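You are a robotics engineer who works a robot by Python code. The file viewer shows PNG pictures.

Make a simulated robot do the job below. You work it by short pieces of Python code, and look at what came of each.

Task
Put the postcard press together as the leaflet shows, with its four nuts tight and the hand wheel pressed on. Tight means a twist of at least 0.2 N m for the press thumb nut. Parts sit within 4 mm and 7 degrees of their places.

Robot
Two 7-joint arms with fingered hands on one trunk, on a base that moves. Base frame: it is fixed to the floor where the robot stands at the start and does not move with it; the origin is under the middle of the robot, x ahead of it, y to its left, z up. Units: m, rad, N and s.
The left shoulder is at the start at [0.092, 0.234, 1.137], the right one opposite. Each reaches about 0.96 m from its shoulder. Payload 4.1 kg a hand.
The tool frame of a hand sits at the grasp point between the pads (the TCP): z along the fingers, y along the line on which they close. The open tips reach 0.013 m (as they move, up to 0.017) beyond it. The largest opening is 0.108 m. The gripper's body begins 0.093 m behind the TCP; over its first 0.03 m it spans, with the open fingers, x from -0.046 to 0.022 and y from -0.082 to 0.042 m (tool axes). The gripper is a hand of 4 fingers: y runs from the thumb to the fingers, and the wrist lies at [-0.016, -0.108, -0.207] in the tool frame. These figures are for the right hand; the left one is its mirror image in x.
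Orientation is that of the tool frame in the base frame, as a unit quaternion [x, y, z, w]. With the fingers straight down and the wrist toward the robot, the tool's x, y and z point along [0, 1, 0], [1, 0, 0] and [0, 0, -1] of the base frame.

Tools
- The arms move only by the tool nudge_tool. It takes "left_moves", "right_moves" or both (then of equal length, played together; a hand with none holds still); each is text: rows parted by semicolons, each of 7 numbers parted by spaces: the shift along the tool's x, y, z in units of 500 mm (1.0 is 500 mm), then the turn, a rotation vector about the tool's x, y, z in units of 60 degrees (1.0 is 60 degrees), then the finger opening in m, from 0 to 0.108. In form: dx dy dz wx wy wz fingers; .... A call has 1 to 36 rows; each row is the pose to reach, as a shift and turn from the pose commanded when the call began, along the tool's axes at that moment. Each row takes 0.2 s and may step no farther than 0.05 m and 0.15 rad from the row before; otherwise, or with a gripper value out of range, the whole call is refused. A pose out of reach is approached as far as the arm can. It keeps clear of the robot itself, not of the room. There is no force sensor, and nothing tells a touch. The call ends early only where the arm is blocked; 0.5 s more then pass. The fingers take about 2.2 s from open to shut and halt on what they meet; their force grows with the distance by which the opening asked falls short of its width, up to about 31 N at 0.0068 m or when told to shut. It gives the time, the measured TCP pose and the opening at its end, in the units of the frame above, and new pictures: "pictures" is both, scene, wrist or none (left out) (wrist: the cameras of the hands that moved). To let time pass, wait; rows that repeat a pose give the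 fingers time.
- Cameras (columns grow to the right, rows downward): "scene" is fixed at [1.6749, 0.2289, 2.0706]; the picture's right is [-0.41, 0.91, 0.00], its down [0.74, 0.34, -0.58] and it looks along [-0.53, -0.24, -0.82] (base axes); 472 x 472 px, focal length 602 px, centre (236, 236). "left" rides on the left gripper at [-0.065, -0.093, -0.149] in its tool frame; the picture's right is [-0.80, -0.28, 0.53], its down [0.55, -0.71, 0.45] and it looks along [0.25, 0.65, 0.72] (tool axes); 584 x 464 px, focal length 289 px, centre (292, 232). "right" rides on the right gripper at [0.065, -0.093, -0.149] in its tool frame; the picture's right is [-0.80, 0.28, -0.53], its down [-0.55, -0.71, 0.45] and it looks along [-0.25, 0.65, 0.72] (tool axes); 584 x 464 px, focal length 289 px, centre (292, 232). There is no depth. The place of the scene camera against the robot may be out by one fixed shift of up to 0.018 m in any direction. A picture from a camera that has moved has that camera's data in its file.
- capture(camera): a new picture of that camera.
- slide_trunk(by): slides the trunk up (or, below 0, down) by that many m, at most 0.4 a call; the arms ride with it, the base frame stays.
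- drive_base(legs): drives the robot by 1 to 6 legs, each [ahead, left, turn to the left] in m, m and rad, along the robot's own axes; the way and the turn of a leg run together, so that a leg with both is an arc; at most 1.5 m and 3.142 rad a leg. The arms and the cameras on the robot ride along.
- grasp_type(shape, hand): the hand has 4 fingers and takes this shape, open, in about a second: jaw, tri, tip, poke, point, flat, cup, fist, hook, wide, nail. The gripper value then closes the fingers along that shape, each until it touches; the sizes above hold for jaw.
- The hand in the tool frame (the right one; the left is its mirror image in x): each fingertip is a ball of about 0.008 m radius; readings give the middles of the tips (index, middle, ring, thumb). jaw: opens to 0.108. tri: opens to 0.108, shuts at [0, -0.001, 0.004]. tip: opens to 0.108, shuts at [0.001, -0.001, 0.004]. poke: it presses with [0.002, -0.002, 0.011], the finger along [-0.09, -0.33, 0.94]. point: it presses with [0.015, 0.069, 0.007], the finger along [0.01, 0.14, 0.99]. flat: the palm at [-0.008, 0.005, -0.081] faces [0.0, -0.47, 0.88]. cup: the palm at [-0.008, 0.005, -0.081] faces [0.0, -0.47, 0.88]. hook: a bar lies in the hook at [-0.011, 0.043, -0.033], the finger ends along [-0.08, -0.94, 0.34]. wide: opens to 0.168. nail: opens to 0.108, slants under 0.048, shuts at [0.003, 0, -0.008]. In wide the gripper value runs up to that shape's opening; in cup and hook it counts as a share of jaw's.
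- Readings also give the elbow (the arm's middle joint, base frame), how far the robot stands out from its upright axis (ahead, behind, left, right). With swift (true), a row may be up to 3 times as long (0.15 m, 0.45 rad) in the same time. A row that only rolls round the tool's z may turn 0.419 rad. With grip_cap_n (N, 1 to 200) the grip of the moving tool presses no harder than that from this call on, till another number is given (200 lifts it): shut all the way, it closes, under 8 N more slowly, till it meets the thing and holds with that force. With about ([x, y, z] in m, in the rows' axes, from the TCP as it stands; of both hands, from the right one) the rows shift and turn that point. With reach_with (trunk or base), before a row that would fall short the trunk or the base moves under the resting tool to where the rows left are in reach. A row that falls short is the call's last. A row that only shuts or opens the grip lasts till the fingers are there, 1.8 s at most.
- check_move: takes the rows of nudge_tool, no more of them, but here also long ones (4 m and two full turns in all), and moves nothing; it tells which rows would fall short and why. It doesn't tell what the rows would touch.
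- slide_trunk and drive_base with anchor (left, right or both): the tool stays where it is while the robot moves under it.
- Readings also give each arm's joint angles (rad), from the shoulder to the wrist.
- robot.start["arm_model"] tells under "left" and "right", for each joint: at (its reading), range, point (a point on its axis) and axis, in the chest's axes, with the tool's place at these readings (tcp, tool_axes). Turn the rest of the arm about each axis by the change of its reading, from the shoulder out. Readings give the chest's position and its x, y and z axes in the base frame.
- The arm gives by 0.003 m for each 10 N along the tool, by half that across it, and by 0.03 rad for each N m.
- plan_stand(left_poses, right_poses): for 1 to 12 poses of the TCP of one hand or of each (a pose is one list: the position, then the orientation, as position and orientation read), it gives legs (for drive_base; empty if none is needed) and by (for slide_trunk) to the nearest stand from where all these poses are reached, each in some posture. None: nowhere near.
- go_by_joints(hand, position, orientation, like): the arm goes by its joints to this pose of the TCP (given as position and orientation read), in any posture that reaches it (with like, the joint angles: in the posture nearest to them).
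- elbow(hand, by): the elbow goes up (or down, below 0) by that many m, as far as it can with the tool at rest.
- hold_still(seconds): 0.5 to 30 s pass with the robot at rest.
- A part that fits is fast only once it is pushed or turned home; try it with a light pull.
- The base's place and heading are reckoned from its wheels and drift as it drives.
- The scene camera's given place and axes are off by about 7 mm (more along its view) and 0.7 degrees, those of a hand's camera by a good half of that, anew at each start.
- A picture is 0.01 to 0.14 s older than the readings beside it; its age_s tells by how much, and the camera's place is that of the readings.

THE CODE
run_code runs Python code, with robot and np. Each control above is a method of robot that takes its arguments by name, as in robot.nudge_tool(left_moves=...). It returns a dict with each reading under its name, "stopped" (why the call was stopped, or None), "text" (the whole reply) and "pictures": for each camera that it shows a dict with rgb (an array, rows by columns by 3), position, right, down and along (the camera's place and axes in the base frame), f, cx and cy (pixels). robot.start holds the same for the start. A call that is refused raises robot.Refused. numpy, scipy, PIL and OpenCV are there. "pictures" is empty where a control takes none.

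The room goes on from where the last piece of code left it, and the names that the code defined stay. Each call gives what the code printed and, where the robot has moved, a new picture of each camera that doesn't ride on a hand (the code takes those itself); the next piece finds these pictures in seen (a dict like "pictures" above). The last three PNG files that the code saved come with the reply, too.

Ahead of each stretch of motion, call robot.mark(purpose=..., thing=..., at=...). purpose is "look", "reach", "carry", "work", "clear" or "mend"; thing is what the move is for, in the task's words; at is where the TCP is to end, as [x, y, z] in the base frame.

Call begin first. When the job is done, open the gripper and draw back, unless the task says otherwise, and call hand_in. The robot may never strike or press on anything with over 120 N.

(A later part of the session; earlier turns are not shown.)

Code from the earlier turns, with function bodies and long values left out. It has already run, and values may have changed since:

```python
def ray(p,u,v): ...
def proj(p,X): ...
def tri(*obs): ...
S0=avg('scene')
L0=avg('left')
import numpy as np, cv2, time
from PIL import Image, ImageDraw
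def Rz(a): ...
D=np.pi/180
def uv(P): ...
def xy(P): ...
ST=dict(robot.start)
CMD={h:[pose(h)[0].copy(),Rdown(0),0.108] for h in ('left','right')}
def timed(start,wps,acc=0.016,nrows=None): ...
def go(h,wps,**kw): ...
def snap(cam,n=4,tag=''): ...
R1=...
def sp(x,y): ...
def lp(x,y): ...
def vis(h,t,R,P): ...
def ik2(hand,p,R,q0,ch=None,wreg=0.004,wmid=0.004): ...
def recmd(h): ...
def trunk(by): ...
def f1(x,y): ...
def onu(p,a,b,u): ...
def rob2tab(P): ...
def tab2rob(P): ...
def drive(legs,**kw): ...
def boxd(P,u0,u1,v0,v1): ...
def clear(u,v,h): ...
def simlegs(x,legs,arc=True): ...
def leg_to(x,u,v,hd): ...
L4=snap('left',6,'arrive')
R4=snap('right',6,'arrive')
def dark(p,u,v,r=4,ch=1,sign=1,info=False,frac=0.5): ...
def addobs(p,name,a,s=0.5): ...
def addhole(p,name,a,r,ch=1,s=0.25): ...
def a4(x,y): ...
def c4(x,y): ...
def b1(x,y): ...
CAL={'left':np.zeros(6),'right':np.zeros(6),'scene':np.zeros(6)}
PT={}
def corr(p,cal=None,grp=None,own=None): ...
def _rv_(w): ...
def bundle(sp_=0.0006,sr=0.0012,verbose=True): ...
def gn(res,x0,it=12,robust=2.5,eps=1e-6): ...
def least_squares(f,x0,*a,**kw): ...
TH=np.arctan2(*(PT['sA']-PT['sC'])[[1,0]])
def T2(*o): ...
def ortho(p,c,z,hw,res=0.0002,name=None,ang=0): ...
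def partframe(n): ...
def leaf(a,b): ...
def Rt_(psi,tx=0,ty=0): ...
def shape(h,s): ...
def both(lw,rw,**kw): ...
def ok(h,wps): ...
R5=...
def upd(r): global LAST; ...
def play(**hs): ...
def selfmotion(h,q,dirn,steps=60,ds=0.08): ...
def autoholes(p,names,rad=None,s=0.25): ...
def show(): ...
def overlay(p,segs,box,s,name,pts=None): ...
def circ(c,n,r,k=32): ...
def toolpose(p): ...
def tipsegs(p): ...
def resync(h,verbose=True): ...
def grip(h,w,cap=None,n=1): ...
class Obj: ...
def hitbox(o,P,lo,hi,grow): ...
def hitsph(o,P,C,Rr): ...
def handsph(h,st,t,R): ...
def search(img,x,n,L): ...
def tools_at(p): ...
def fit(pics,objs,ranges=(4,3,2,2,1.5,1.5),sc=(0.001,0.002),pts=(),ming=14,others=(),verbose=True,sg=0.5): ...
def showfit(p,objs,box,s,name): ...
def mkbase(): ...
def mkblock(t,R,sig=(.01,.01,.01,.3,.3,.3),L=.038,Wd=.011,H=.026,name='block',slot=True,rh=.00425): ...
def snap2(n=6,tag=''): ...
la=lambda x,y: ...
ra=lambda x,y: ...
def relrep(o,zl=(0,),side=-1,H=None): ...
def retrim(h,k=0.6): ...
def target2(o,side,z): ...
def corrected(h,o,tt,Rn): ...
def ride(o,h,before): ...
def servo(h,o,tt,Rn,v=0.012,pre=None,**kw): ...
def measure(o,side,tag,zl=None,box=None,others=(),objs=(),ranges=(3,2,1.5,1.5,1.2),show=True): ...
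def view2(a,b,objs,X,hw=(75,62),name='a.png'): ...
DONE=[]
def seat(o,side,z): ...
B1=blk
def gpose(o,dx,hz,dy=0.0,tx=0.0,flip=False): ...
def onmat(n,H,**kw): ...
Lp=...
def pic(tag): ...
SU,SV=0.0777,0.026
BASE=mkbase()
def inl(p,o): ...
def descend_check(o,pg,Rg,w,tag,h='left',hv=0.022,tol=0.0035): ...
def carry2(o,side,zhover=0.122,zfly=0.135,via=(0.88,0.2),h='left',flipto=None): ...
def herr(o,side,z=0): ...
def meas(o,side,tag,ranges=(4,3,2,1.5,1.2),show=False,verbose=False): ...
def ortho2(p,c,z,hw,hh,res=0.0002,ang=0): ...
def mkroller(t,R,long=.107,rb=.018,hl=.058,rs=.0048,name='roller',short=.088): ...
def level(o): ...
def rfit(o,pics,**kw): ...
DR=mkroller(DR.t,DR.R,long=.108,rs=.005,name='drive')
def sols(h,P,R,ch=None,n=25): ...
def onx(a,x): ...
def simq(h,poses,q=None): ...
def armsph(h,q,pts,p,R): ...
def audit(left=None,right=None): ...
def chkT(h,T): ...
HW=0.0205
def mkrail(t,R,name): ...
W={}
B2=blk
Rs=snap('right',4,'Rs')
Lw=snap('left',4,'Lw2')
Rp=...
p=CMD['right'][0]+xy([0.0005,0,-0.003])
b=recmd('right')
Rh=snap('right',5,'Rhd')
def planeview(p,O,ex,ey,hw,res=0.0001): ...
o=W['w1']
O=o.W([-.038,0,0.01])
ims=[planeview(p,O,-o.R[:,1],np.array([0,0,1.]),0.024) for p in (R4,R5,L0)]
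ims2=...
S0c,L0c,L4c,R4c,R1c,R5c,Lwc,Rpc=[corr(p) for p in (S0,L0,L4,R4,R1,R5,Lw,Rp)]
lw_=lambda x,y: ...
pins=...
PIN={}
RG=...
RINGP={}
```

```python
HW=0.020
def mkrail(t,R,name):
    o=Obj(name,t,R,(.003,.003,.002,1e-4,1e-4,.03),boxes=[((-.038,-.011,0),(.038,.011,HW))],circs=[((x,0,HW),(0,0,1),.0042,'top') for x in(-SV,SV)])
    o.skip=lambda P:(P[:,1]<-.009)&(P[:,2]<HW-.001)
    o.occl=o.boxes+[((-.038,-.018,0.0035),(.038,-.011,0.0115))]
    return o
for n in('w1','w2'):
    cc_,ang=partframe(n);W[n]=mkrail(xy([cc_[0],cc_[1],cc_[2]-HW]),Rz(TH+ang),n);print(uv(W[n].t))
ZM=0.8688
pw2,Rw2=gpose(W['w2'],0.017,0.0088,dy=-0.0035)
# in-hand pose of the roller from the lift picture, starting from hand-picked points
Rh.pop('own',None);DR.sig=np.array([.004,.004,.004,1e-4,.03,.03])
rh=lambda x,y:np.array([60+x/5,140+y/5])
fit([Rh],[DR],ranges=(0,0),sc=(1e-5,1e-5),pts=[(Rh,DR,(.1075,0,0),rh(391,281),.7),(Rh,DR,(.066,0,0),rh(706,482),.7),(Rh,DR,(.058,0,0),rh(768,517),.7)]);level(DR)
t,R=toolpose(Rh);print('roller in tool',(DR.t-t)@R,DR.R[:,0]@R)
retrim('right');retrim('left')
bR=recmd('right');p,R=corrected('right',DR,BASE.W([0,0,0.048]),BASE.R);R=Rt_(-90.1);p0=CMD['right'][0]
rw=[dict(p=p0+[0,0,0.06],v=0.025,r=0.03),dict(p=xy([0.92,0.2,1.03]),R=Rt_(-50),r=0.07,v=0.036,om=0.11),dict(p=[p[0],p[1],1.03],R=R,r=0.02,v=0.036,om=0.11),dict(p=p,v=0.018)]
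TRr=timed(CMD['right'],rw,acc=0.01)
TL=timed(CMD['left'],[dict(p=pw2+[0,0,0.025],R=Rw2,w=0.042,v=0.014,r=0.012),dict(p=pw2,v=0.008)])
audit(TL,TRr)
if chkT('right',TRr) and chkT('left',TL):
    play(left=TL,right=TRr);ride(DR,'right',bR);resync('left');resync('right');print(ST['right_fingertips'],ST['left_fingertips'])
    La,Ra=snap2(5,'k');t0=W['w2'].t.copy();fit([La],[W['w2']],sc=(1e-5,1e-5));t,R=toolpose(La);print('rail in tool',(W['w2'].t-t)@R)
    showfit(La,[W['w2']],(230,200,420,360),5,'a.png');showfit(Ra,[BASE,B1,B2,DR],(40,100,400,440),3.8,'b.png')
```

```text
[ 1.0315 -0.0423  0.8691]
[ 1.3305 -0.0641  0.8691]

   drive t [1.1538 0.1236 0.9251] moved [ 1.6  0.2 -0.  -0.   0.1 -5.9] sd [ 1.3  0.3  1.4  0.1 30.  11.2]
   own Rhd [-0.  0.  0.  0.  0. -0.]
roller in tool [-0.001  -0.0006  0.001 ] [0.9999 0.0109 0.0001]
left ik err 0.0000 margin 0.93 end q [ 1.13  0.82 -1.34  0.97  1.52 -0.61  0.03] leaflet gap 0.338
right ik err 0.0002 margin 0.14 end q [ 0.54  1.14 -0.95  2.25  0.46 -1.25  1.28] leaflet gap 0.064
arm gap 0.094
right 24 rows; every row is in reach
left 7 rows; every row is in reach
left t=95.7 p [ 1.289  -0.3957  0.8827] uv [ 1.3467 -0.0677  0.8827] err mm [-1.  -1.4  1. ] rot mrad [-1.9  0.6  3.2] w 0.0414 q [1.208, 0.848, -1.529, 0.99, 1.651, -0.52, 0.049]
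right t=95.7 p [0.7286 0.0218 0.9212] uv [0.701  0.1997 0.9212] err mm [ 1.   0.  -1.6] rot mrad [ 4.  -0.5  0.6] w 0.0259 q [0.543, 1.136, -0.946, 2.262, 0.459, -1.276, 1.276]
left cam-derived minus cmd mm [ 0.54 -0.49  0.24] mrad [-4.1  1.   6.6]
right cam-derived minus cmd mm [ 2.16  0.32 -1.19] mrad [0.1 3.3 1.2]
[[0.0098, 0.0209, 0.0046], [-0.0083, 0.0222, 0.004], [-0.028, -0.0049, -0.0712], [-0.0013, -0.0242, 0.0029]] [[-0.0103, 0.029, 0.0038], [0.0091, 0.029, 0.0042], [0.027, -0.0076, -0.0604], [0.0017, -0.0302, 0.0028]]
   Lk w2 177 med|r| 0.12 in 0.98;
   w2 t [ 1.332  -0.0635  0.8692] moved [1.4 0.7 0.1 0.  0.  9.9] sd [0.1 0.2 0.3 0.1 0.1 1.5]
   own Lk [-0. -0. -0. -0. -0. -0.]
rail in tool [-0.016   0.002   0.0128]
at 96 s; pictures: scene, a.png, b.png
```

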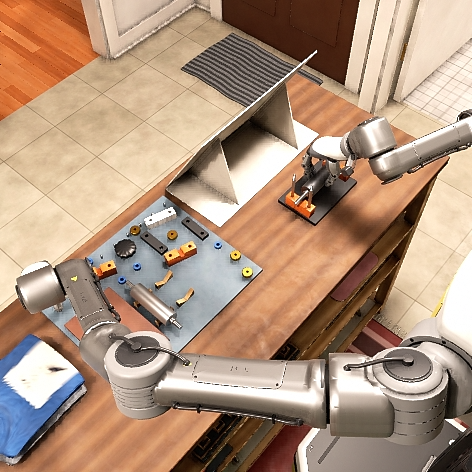

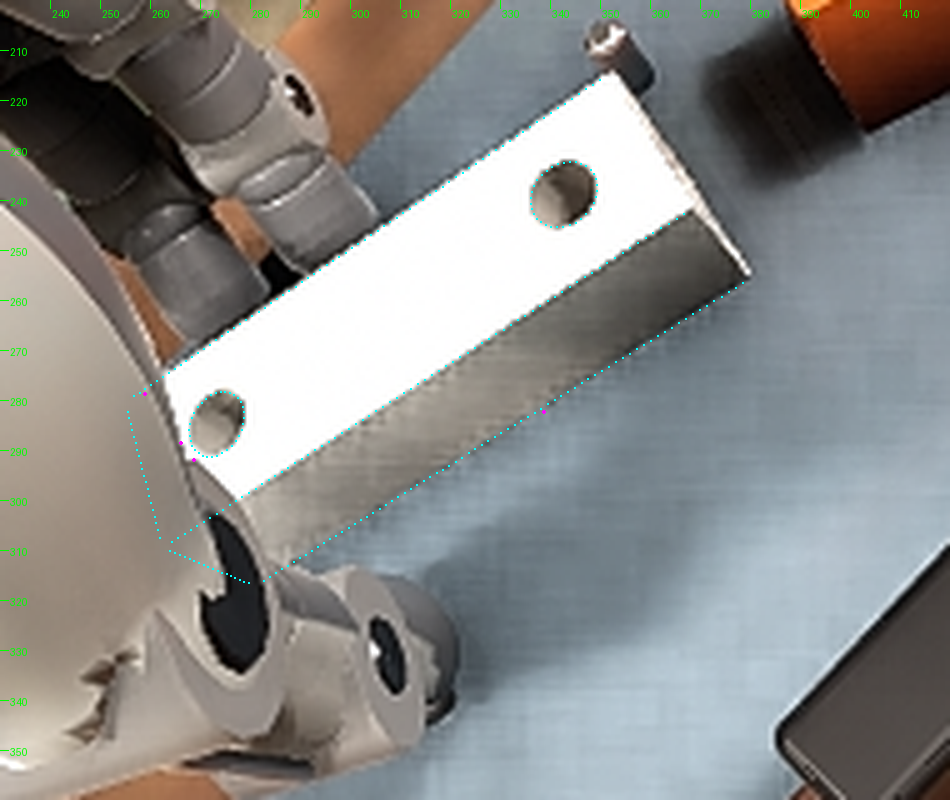

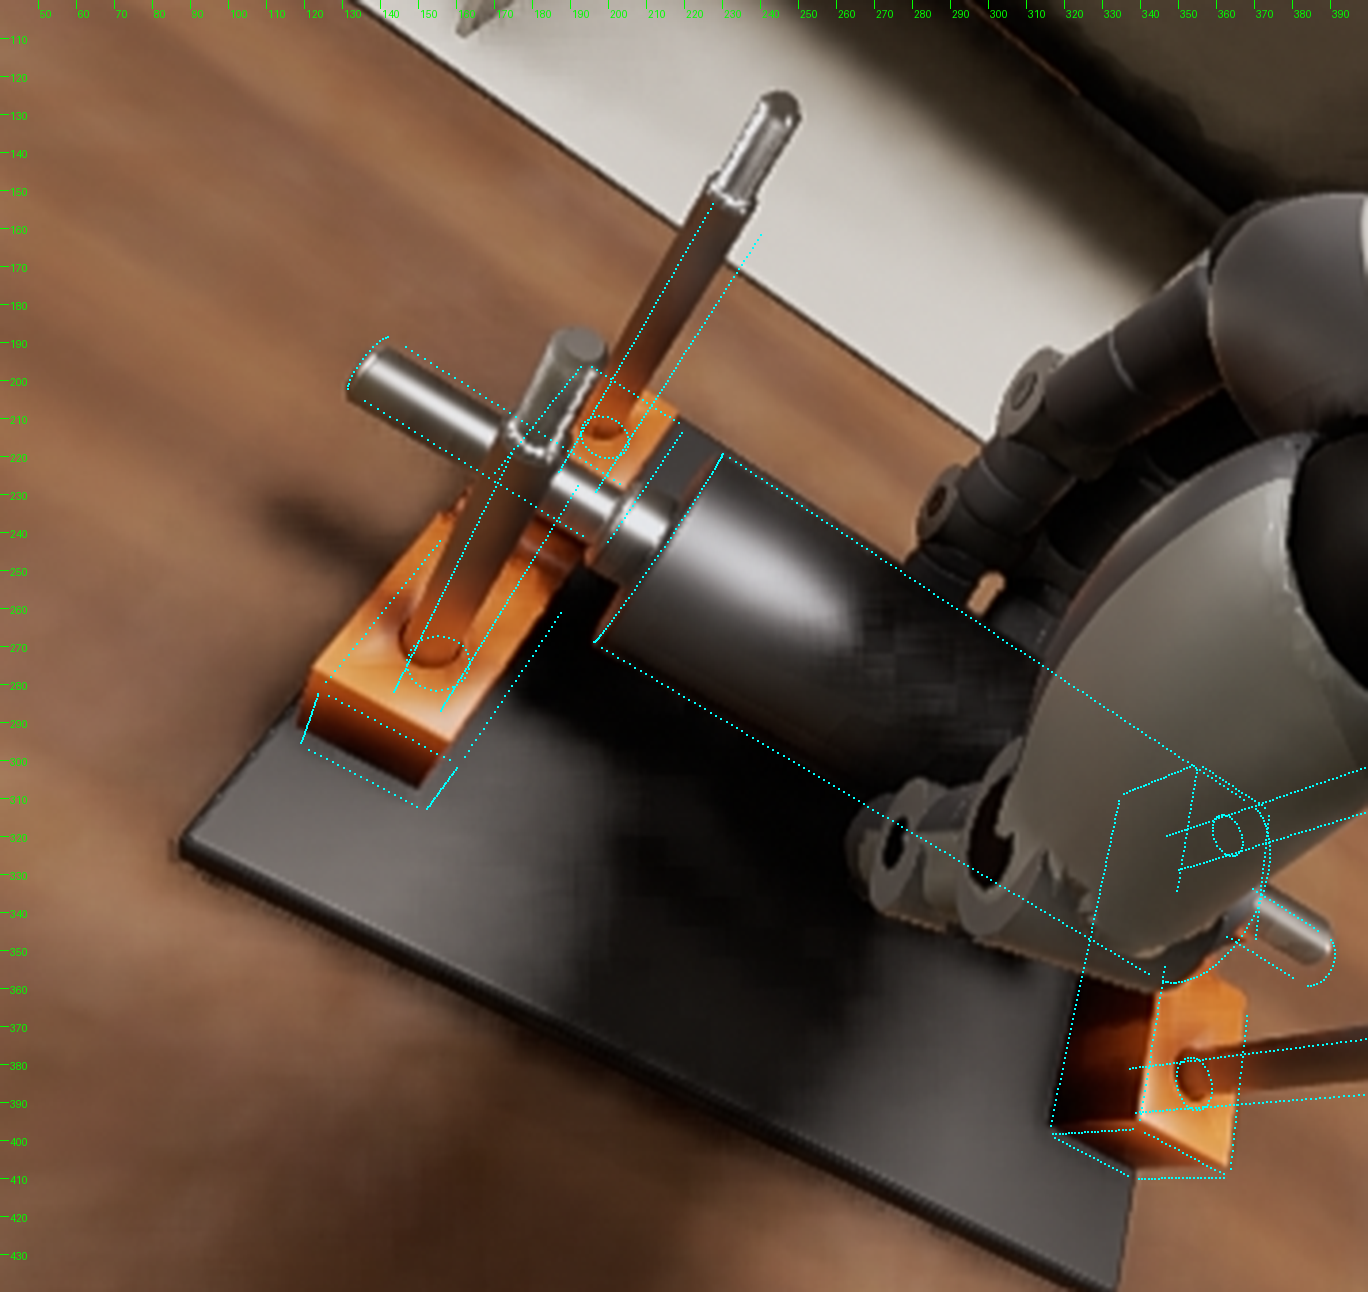

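```python
_samples=Obj.samples
def samples(s,cw,step=0.0015):
    P,T=_samples(s,cw,step)
    c=(cw-s.t)@s.R
    for o,t,R in getattr(s,'kids',[]):
        k=Obj.__new__(Obj);k.__dict__.update(o.__dict__);k.t=t;k.R=R
        p,tt=_samples(k,c,step)
        if len(p): P=np.vstack([P,p@R.T+t]);T=np.vstack([T,tt@R.T])
    return P,T
Obj.samples=samples
BASE.kids=[];DONE.clear()
def attach(o,t,R,edges=True):
    if edges: BASE.kids.append((o,np.array(t,float),R))
    for lo,hi in o.occl:
        q=np.array([lo,hi])@R.T+t;BASE.occl.append((q.min(0),q.max(0)))
def seat(o,side,z):
    tt,Rn=target2(o,side,z);R=np.round(BASE.R.T@Rn);o.circs=[];attach(o,[side*SU,0,z],R)
seat(B1,-1,0);seat(B2,1,0)
w2=W['w2']
grip('left',0.0,12)
bL=recmd('left');p0=CMD['left'][0]
Robs=Rt_(-178);pobs=xy([0.895,0.185,1.0])
lw=[dict(p=p0+[0,0,0.06],v=0.025,r=0.03),dict(p=xy([1.12,0.08,1.0]),R=Rt_(-145),r=0.08),dict(p=pobs,R=Robs)]
TL=timed(CMD['left'],lw);audit(TL,None)
if chkT('left',TL):
    robot.mark(purpose='carry',thing='white guide rail',at=BASE.W([SU,-0.018,0.05]).tolist())
    play(left=TL);ride(w2,'left',bL);resync('left');print(ST['left_fingertips'])
    La,Ra=snap2(5,'l')
    fit([La,Ra],[BASE],ranges=(8,6,4,3,2,1.5),others=[DR,w2],sc=(.002,.003))
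    showfit(La,[BASE,DR,w2],(220,80,440,360),4.5,'a.png');showfit(Ra,[BASE,DR],(90,100,400,440),3.8,'b.png')
```

```text
left t=97.6 p [ 1.2888 -0.3959  0.8824] uv [ 1.3465 -0.068   0.8824] err mm [-1.2 -1.6  0.7] rot mrad [-1.9  0.6  3.2] w 0.0281 q [1.208, 0.846, -1.529, 0.99, 1.651, -0.52, 0.049]
tips [[-0.0086, 0.0256, 0.0034], [0.0091, 0.0258, 0.004], [0.027, -0.0079, -0.0659], [0.0007, -0.0156, 0.0027]]
left ik err 0.0001 margin 0.66 end q [ 1.42  0.63 -1.4   1.81  1.57 -0.78 -0.11] leaflet gap 0.059
right ik err 0.0001 margin 0.27 end q [ 0.56  1.15 -0.96  2.25  0.47 -1.25  1.28] leaflet gap 0.115
arm gap 0.095
left 17 rows; every row is in reach
left t=101.5 p [ 0.9153 -0.0379  1.0027] uv [0.8967 0.1876 1.0027] err mm [2.3 2.1 2.7] rot mrad [ 1.6  1.3 -2.7] w 0.0264 q [1.522, 0.653, -1.532, 1.843, 1.634, -0.661, -0.101]
left cam-derived minus cmd mm [1.62 4.17 1.94] mrad [ 1.2  3.5 -1.7]
[[-0.0098, 0.0235, 0.0043], [0.0092, 0.026, 0.0038], [0.027, -0.0042, -0.071], [-0.0001, -0.0153, 0.0031]]
   Ll base 254 med|r| 0.16 in 0.93;   Rl base 286 med|r| 0.15 in 0.90;
   base t [0.7003 0.1995 0.8739] moved [ 1.2 -0.5  0.1  0.   0.  -5.6] sd [1.2 1.2 0.3 0.  0.  2.1]
   own Ll [-0.3 -0.8 -0.  -0.3 -0.7 -0.3]
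   own Rl [-0.8  1.6 -2.4 -2.3 -2.8  0.9]
at 102 s; pictures: scene, a.png, b.png
```

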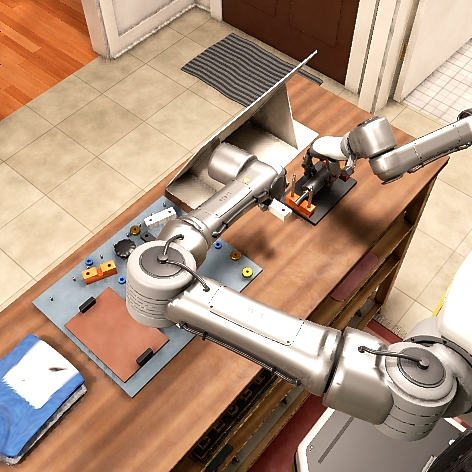

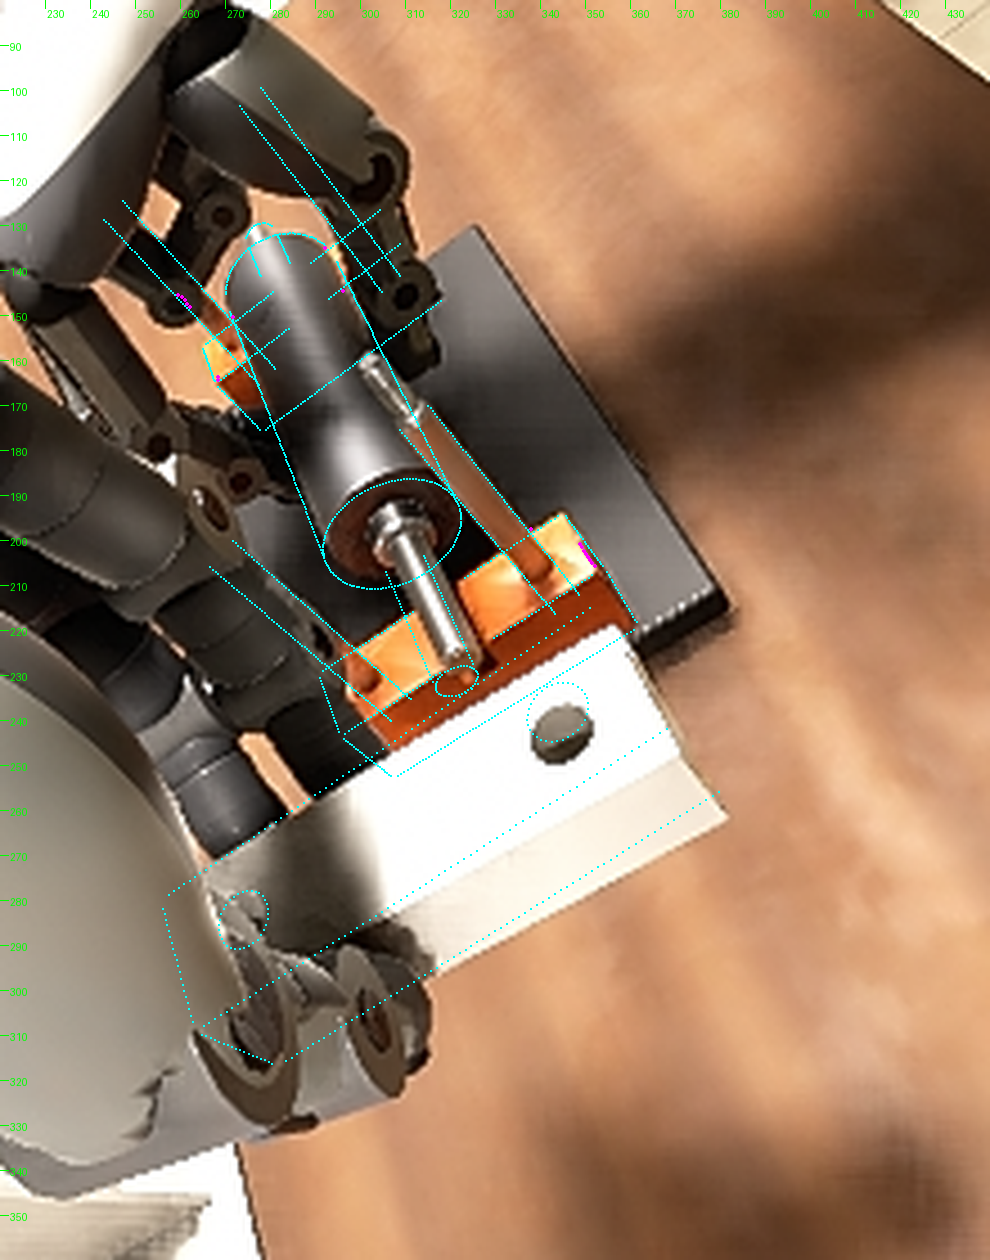

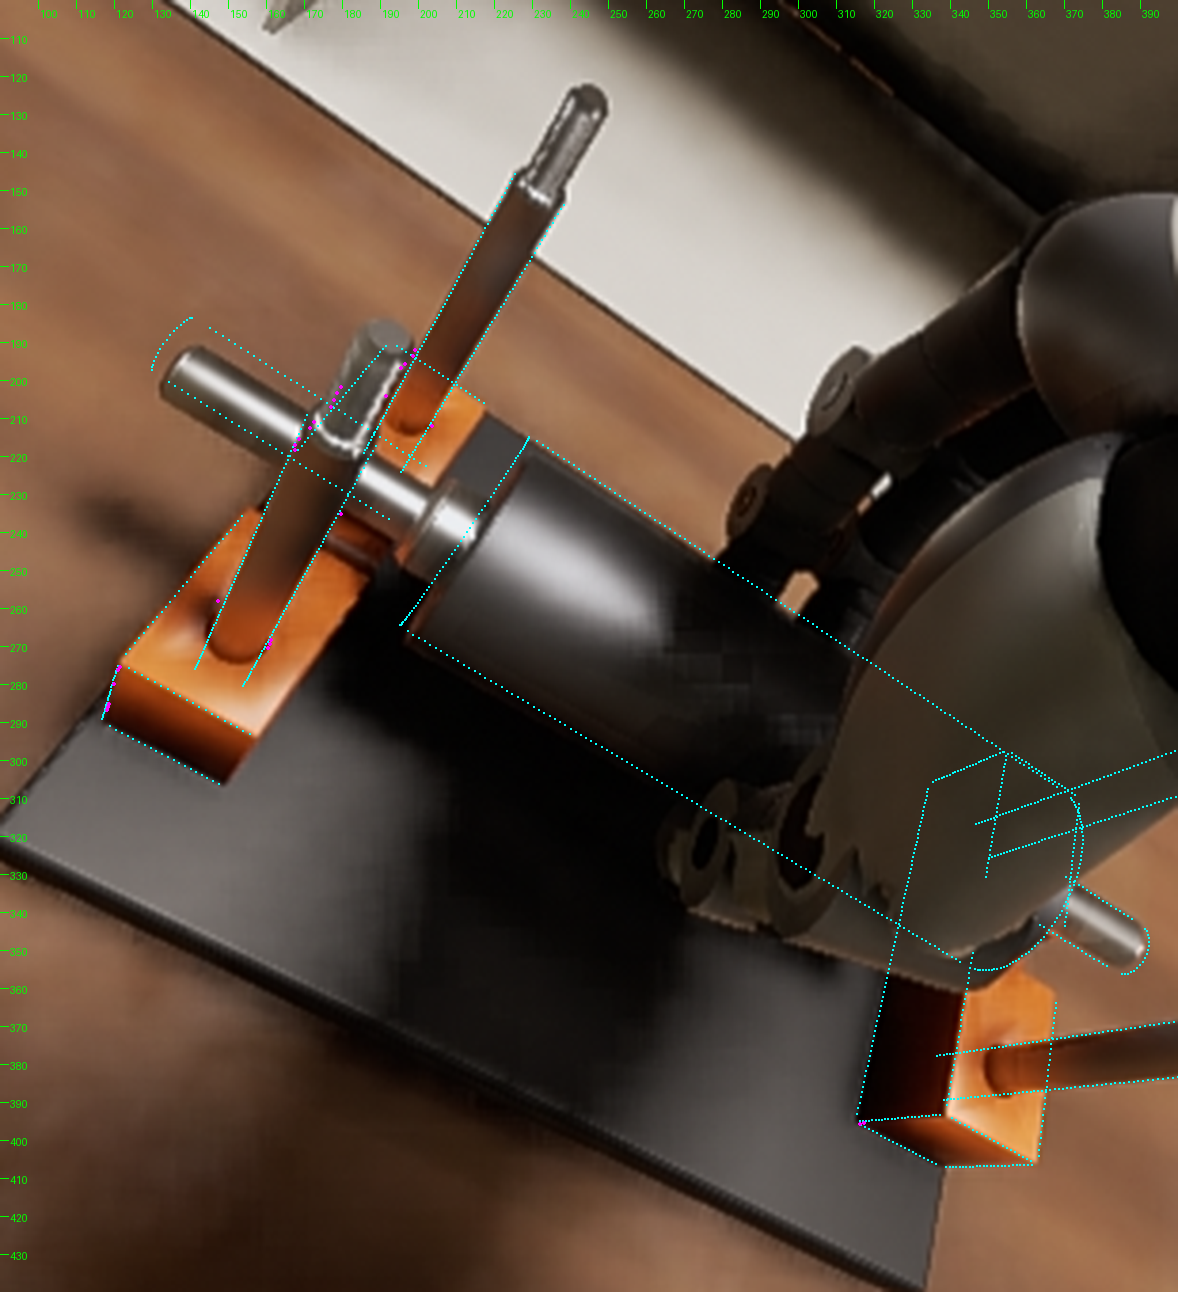

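```python
def pseudo(p,s=0.5):
    c=corr(p)
    for n,(x,y) in zip('ABCD',((1,1),(1,-1),(-1,1),(-1,-1))):
        for nm,P in (('s'+n,[x*SU,y*SV,0.110]),('c'+n,[x*0.0908,y*0.0587,-0.0003])):
            a=proj(c,BASE.W(P))
            if 0<a[0]<584 and 0<a[1]<464: addobs(p,nm,a,s)
print([((PT[n]-BASE.t)@BASE.R).round(4) for n in('sA','cA','sD','cD')])
pseudo(Ra,0.7);pseudo(La,0.7)
bundle(verbose=False);print({k:(v*1000).round(1) for k,v in CAL.items()},Ra['own']*1000,La['own']*1000)
nb=mkbase();BASE.t,BASE.R=nb.t,nb.R;print(uv(BASE.t))
ll=lambda x,y:np.array([220+x/4.5,80+y/4.5]);rl=lambda x,y:np.array([90+x/3.8,100+y/3.8])
DR.sig=np.array([.004,.004,.004,1e-4,.04,.04])
pts=[(La,DR,(.108,0,0),ll(463,664),1),(La,DR,(.058,0,0),ll(397,523),1),(Ra,DR,(.1075,0,0),rl(185,372),1),(Ra,DR,(.066,0,0),rl(430,520),1.5),(Ra,DR,(-.088,0,0),rl(1133,947),1)]
fit([La,Ra],[BASE],ranges=(4,3,2,1.5),others=[DR,w2],sc=(.002,.003),verbose=False)
def rollrep(o):
    q=(o.W([[-.0777,0,0],[0,0,0],[.0777,0,0]])-BASE.t)@BASE.R*1000;print('roller: axial %.1f'%q[1,0],'side (-u,+u) %.1f %.1f'%(q[0,1],q[2,1]),'height %.1f %.1f'%(q[0,2],q[2,2]))
fit([La,Ra],[BASE,DR],ranges=(0,5,3,2,1.5,1.2),pts=pts,others=[w2],sc=(.002,.003));level(DR);rollrep(DR)
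showfit(La,[BASE,DR],(250,110,380,260),6,'a.png');showfit(Ra,[BASE,DR],(110,160,400,400),4.5,'b.png')
```

```text
[array([0.0785, 0.0265, 0.1103]), array([0.0917, 0.0593, 0.0002]), array([-0.0767, -0.0257,  0.1103]), array([-0.0897, -0.0586,  0.0002])]
{'left': array([ 0.8,  4.6,  2.3, -2.5,  1.4,  7.6]), 'right': array([ 0.8,  0.9, -4.7,  5.2, -1.9,  5. ]), 'scene': array([ 36.1,  34.3, -35.3,  -5.6, -26. , -25.6])} [ 0.4579  0.6593 -1.1918  0.3286 -0.9555  0.2912] [ 0.1388 -0.3211 -0.1056 -0.2934 -0.2233  0.3974]
[0.701  0.1996 0.8733]
   Ll base 256 med|r| 0.17 in 0.92;   Ll drive 322 med|r| 0.24 in 0.84;   Rl base 271 med|r| 0.15 in 0.93;   Rl drive 111 med|r| 0.25 in 0.82;
   base t [0.7007 0.1991 0.8734] moved [-0.1 -0.2 -0.   0.   0.   0.1] sd [1.1 1.1 0.3 0.  0.  2.1]
   drive t [0.6993 0.2007 0.9193] moved [-1.9  0.4 -1.3 -0.  -4.9 21.6] sd [1.1 1.1 0.3 0.1 1.7 2.2]
   own Ll [ 0.8 -1.3  1.3 -0.5 -1.5 -1.3]
   own Rl [-0.3  1.3 -0.6 -3.3 -3.3  1.6]
roller: axial -1.4 side (-u,+u) 0.4 2.8 height 45.8 46.0
at 102 s; pictures: a.png, b.png
```

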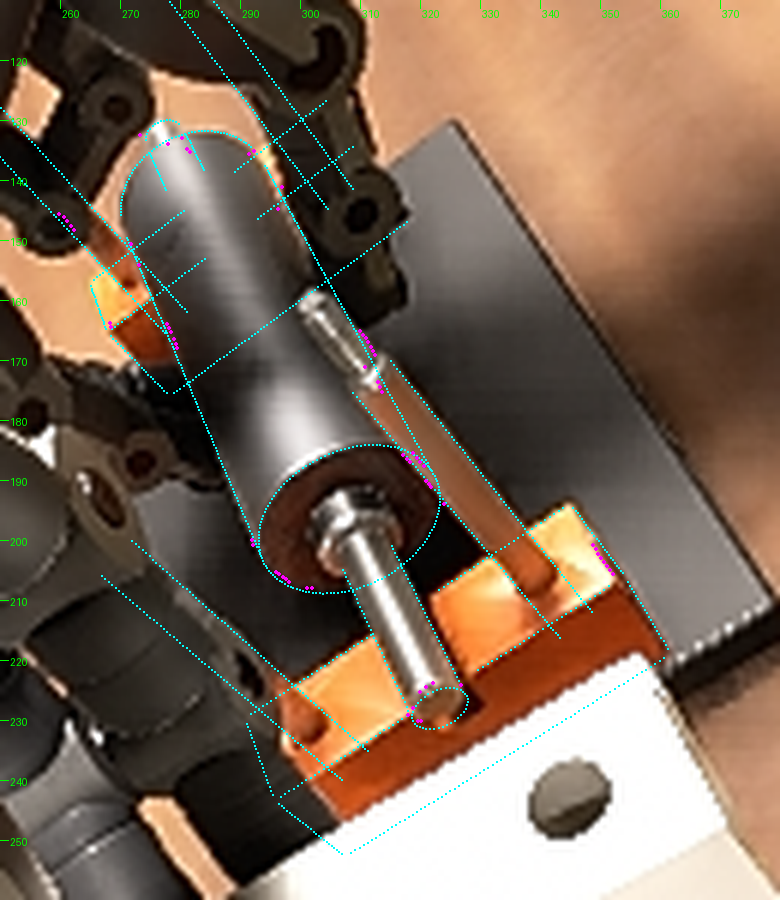

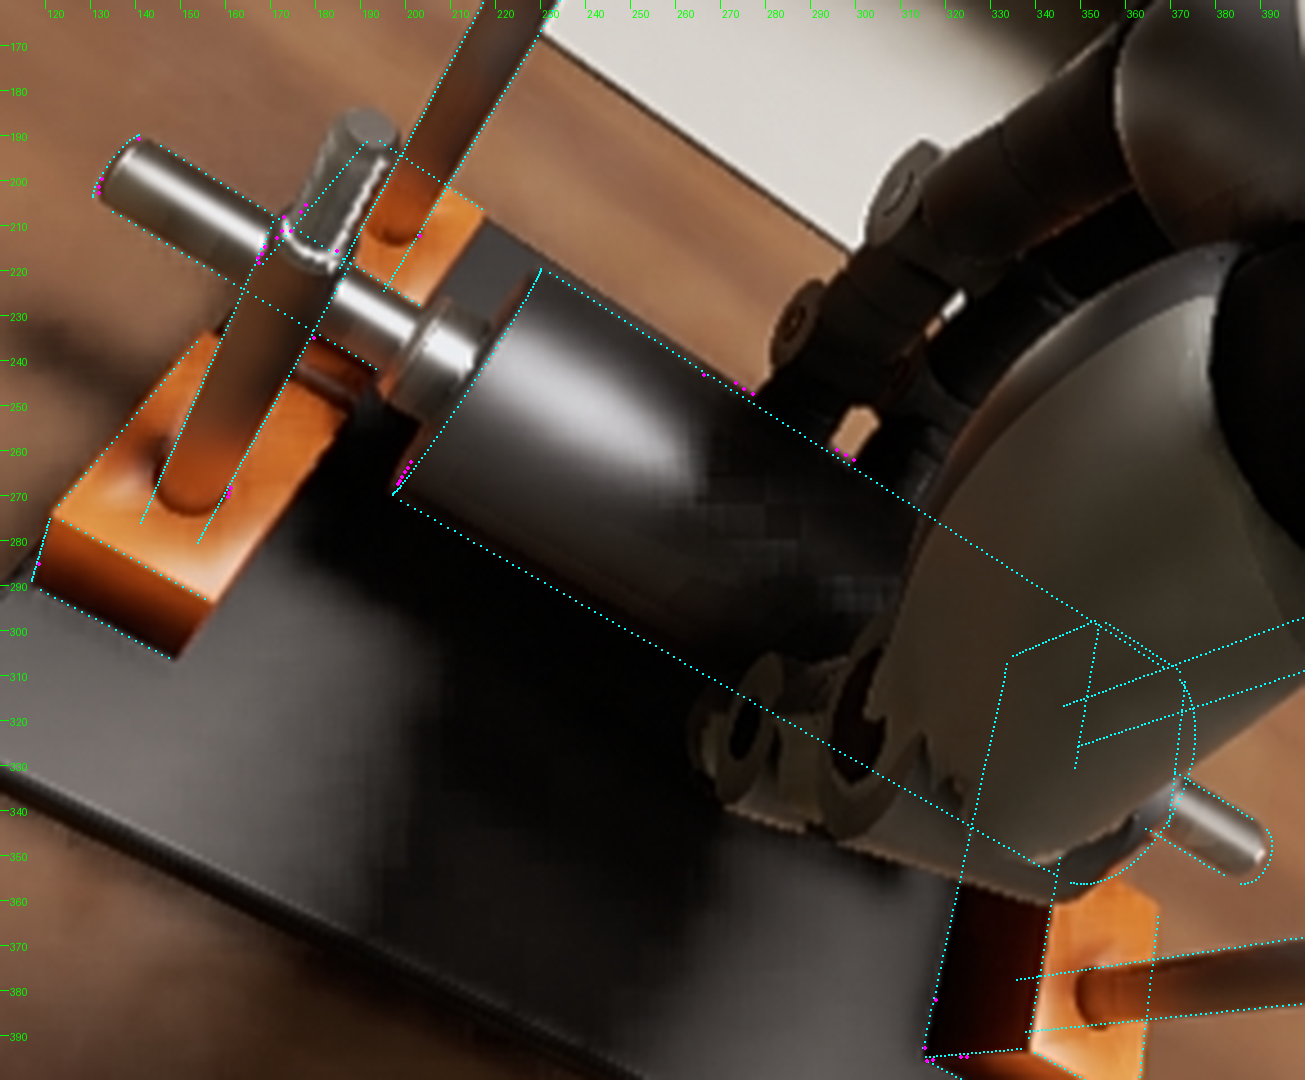

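```python
cc=corr(Ra);ax=DR.R[:,0]
def axial(p,o,a,r):
    """place along the roller's axis of a pixel on a cylinder of radius r"""
    oo,d=ray(corr(p),*a);oo=(oo-o.t)@o.R;d=d@o.R;A=d[1]**2+d[2]**2;B=oo[1]*d[1]+oo[2]*d[2];Cc=oo[1]**2+oo[2]**2-r*r
    t=(-B-np.sqrt(max(B*B-A*Cc,0)))/A;return round((oo[0]+d[0]*t)*1000,1)
rl2=lambda x,y:(110+x/4.5,160+y/4.5)
print('collar edge',[axial(Ra,DR,rl2(*a),.0065) for a in((398,372),(416,340),(436,312))],'body edge',[axial(Ra,DR,rl2(*a),.0175) for a in((408,458),(470,368),(518,298))])
def rtarget(o,z,dx=0): 
    Rn=BASE.R if BASE.R[:,0]@o.R[:,0]>0 else BASE.R@Rz(np.pi)
    level(o);return BASE.W([dx,0,z]),Rn
def rmeas(o,tag,others=(),box=None):
    a,b=snap2(5,tag);o.sig=np.array([.002,.002,.002,1e-4,.02,.02])
    fit([a,b],[BASE],ranges=(4,3,2),others=[o]+list(others),sc=(.002,.003),verbose=False)
    sh=np.mean([p['own'][:3] for p in (a,b)],0)
    fit([a,b],[BASE,o],ranges=(3,2,1.5,1.2),others=others,sc=(.002,.003),verbose=False);level(o);print([(inl(p,x)[0],round(inl(p,x)[1],2)) for p in(a,b) for x in(BASE,o)]);rollrep(o);return a,b
retrim('right')
servo('right',DR,*rtarget(DR,0.0365,-0.0003),v=0.005)
La,Ra=rmeas(DR,'m',[w2])
showfit(La,[BASE,DR],(250,110,380,260),6,'a.png');showfit(Ra,[BASE,DR],(110,170,270,310),7,'b.png')
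```

```text
collar edge [np.float64(65.9), np.float64(66.3), np.float64(66.1)] body edge [np.float64(59.3), np.float64(59.2), np.float64(58.8)]
right t=102.6 p [0.7273 0.0195 0.9136] uv [0.7003 0.1971 0.9136] err mm [-1.7 -0.5  1.2] rot mrad [ 1.7  1.2 -0.8] w 0.0261 q [0.543, 1.121, -0.962, 2.241, 0.436, -1.274, 1.293]
[(249, np.float64(0.88)), (297, np.float64(0.87)), (260, np.float64(0.89)), (117, np.float64(0.81))]
roller: axial -1.5 side (-u,+u) -2.2 -1.4 height 37.9 38.5
at 103 s; pictures: scene, a.png, b.png
```

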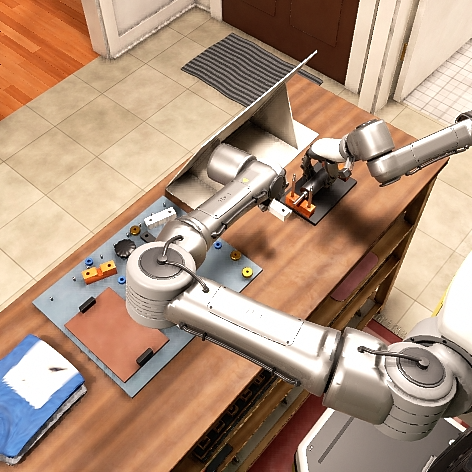

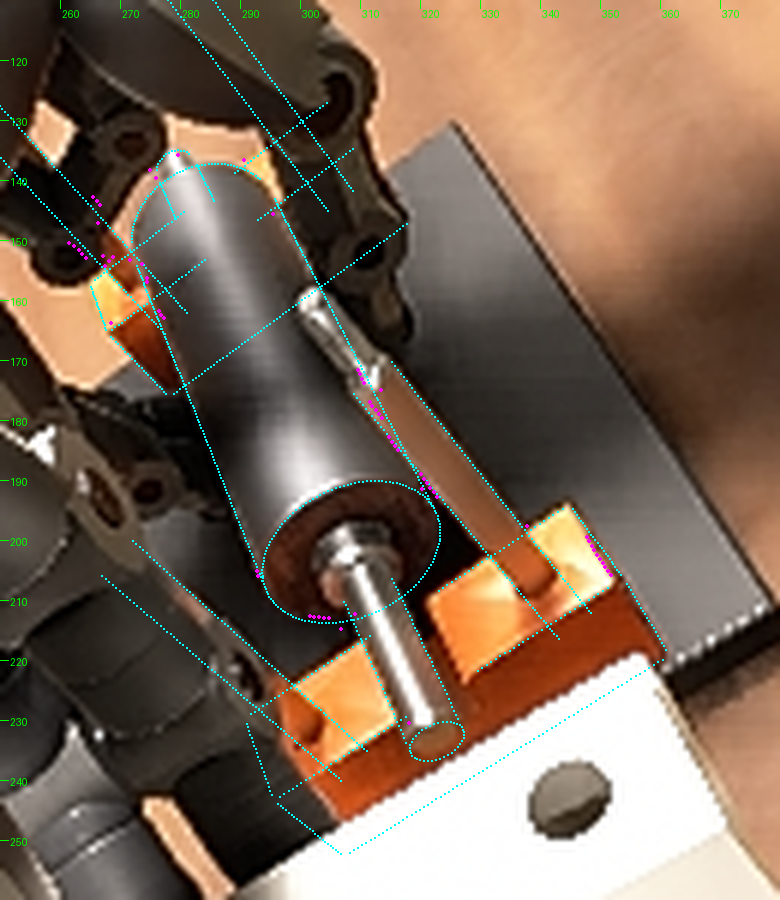

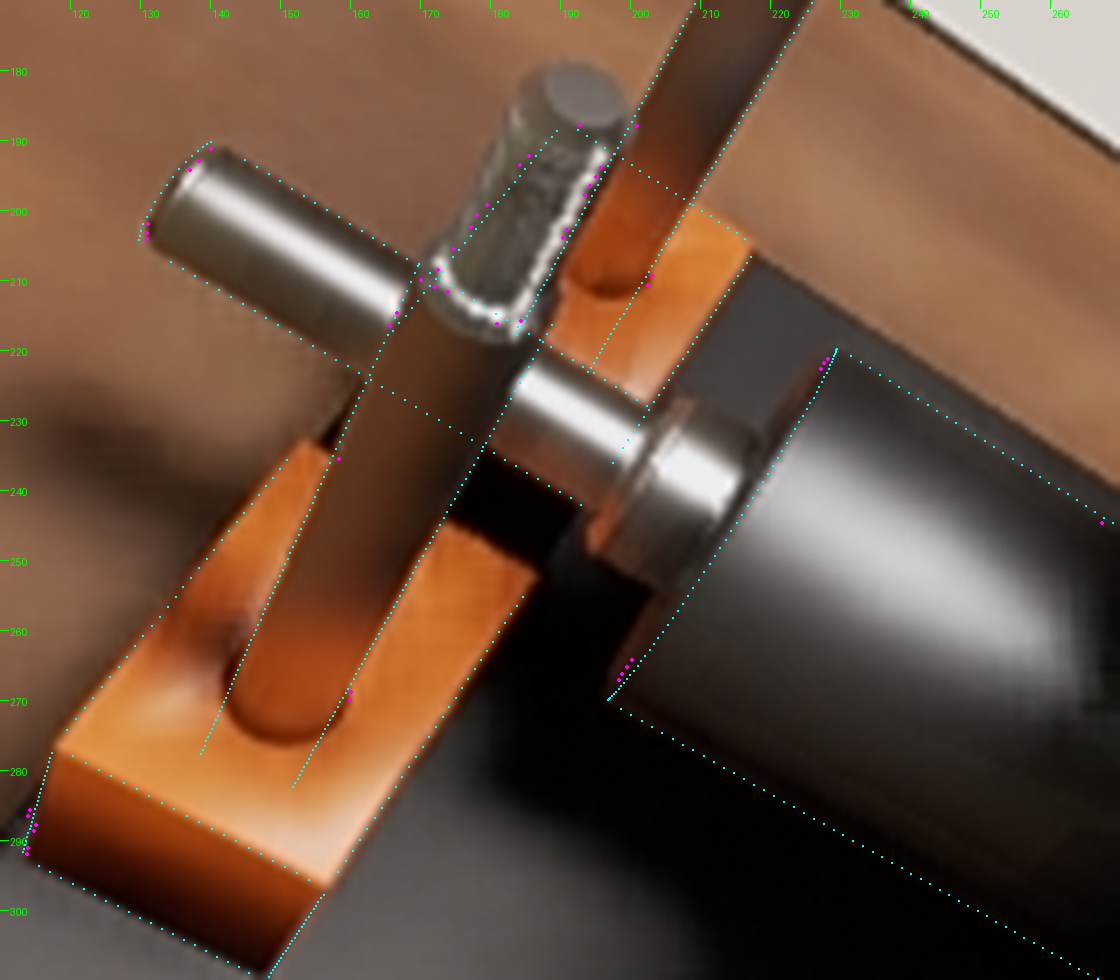

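```python
servo('right',DR,*rtarget(DR,0.033,-0.0005),v=0.003,pre=np.array([0,0,0.003]))
La,Ra=rmeas(DR,'n',[w2]);resync('right')
q=(DR.W([[-.0777,0,0],[0,0,0],[.0777,0,0]])-BASE.t)@BASE.R*1000
if abs(q[1,0]+.5)<0.9 and np.abs(q[:,1]).max()<1.3:
    servo('right',DR,*rtarget(DR,0.0215,-0.0005),v=0.004,pre=np.array([0,0,0.010]))
    La,Ra=rmeas(DR,'o',[w2]);resync('right')
showfit(La,[BASE,DR],(250,110,380,260),6,'a.png');showfit(Ra,[BASE,DR],(110,170,400,400),4.5,'b.png')
```

```text
right t=103.5 p [0.7308 0.0203 0.9083] uv [0.7035 0.1988 0.9083] err mm [ 0.3 -1.1  1.1] rot mrad [ 0.7 -2.6  4.2] w 0.0261 q [0.534, 1.112, -0.969, 2.239, 0.419, -1.274, 1.297]
[(276, np.float64(0.89)), (262, np.float64(0.8)), (320, np.float64(0.91)), (101, np.float64(0.84))]
roller: axial 0.6 side (-u,+u) 0.2 0.9 height 32.1 32.7
right cam-derived minus cmd mm [ 0.97 -0.36  0.88] mrad [-2.  -2.3  4.1]
at 104 s; pictures: scene, a.png, b.png
```

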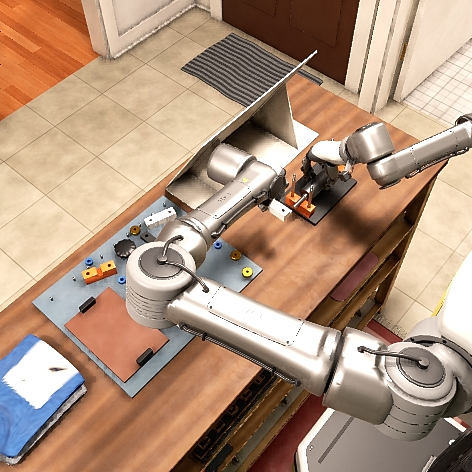

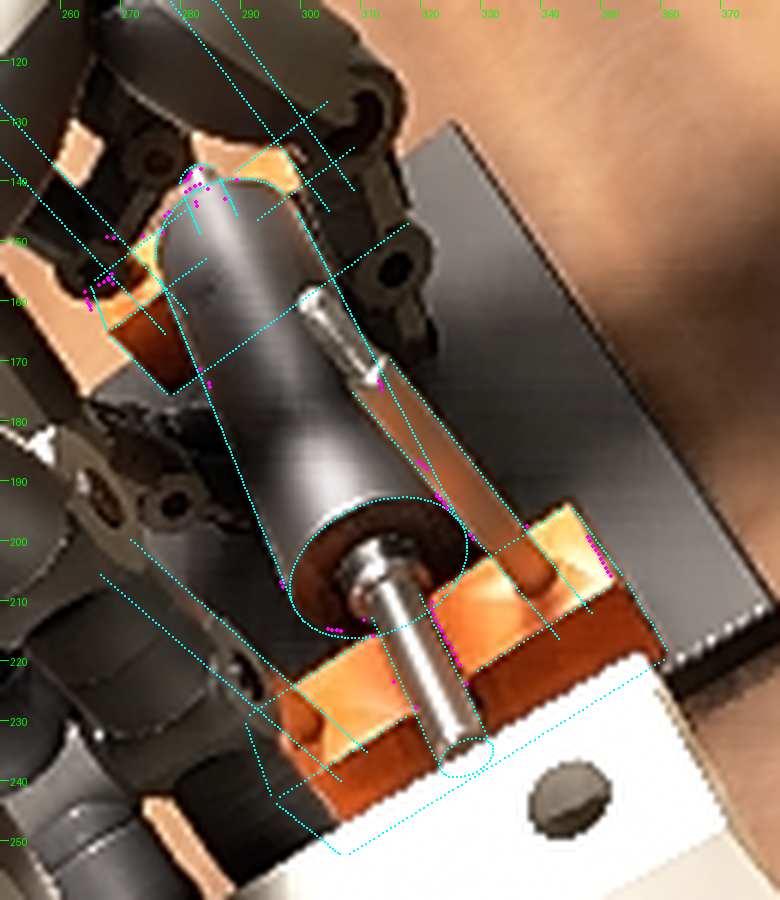

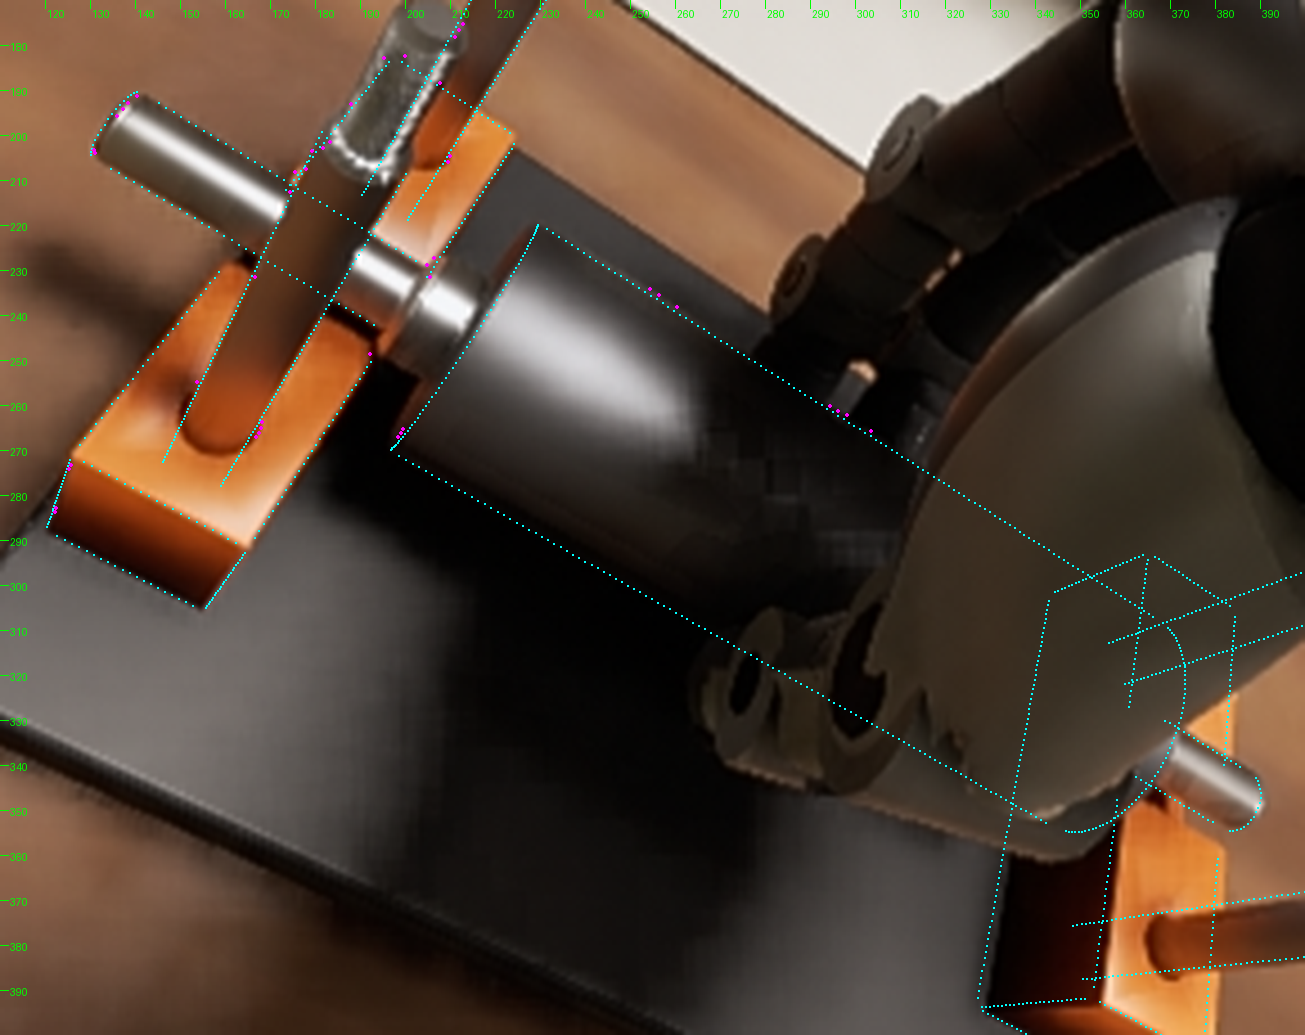

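```python
def rmeas(o,tag,others=(),pics=None):
    a,b=pics or snap2(5,tag);o.sig=np.array([.002,.002,.002,1e-4,.02,.02])
    fit([a,b],[BASE],ranges=(8,6,4,3,2),others=[o]+list(others),sc=(.002,.003),verbose=False)
    fit([a,b],[BASE,o],ranges=(6,4,3,2,1.5,1.2),others=others,sc=(.002,.003),verbose=False);level(o);print([(inl(p,x)[0],round(inl(p,x)[1],2)) for p in(a,b) for x in(BASE,o)],uv(BASE.t),(b['own']*1000).round(1));rollrep(o);return a,b
rmeas(DR,'n',[w2],(La,Ra))
showfit(Ra,[BASE,DR],(110,170,400,400),4.5,'b.png')
```

```text
[(270, np.float64(0.9)), (262, np.float64(0.8)), (318, np.float64(0.9)), (101, np.float64(0.84))] [0.7014 0.1995 0.8732] [-0.4  1.4  1.2 -0.7 -1.   0.1]
roller: axial 0.6 side (-u,+u) 0.2 0.9 height 32.1 32.8
at 104 s; pictures: b.png
```

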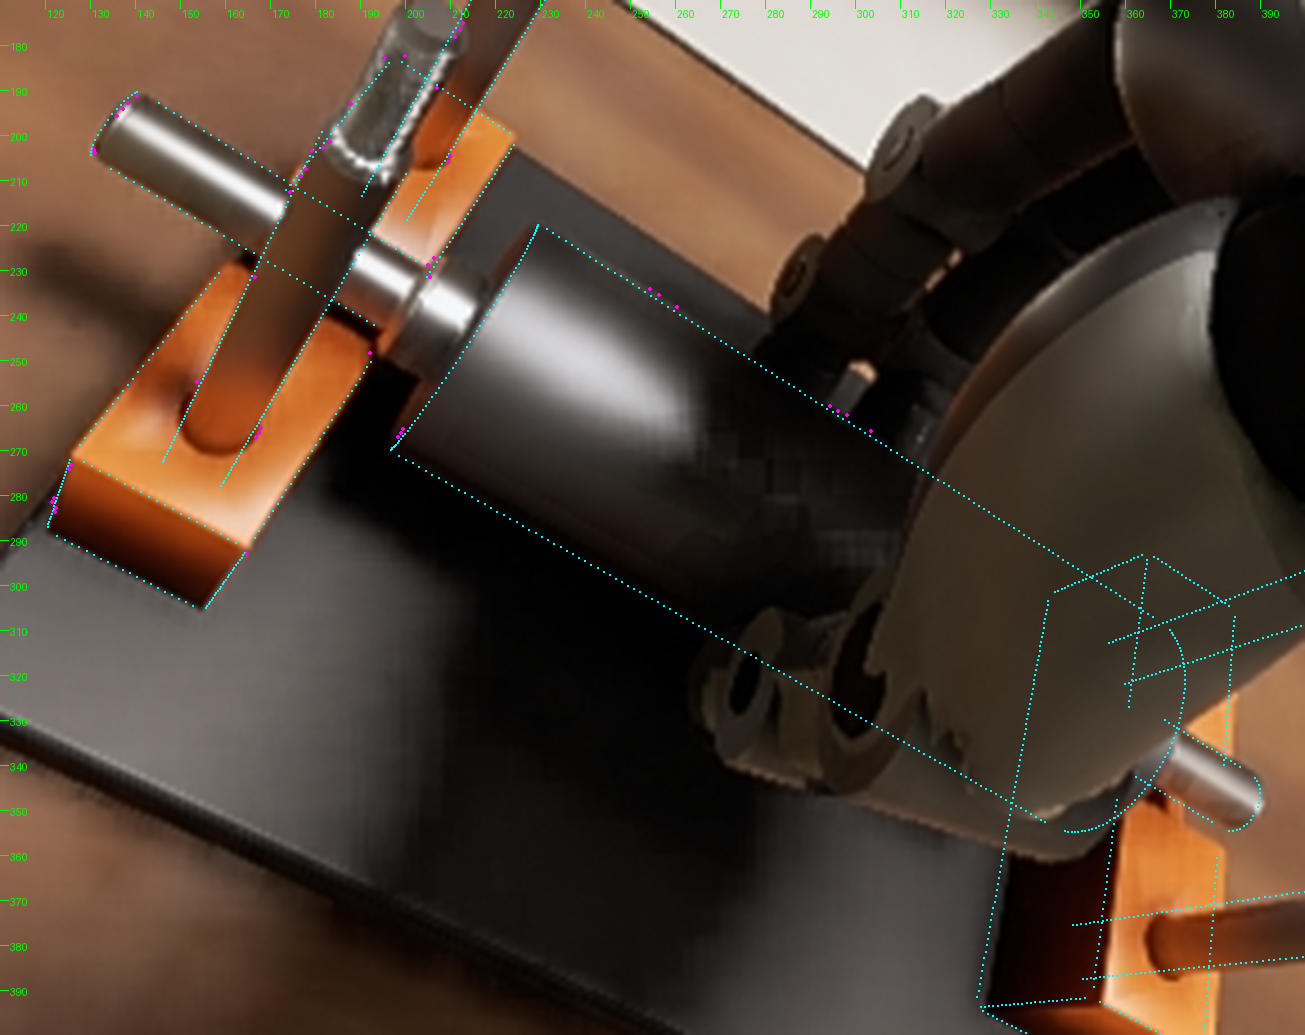

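```python
b=recmd('right');p=CMD['right'][0]+BASE.R@[-0.0007,-0.0004,0]
go('right',[dict(p=p+[0,0,-0.002],v=0.003,r=0.001),dict(p=p+[0,0,-0.0112],v=0.003)]);ride(DR,'right',b);resync('right')
La,Ra=rmeas(DR,'o',[w2])
showfit(La,[BASE,DR],(250,110,380,260),6,'a.png');showfit(Ra,[BASE,DR],(110,170,400,400),4.5,'b.png')
```

```text
right t=104.8 p [0.7276 0.0208 0.8966] uv [0.7003 0.1985 0.8966] err mm [-2.1 -0.4  0.6] rot mrad [ 0.7 -2.6  4.2] w 0.0255 q [0.517, 1.101, -0.974, 2.215, 0.398, -1.253, 1.292]
right cam-derived minus cmd mm [-1.64 -1.61  0.66] mrad [-2.2 -2.9  0. ]
[(245, np.float64(0.89)), (203, np.float64(0.8)), (300, np.float64(0.91)), (79, np.float64(0.84))] [0.7004 0.1992 0.8732] [-0.   1.2  0.6  1.4 -0.1  1.4]
roller: axial -1.6 side (-u,+u) -0.0 -0.5 height 24.2 20.6
at 105 s; pictures: scene, a.png, b.png
```

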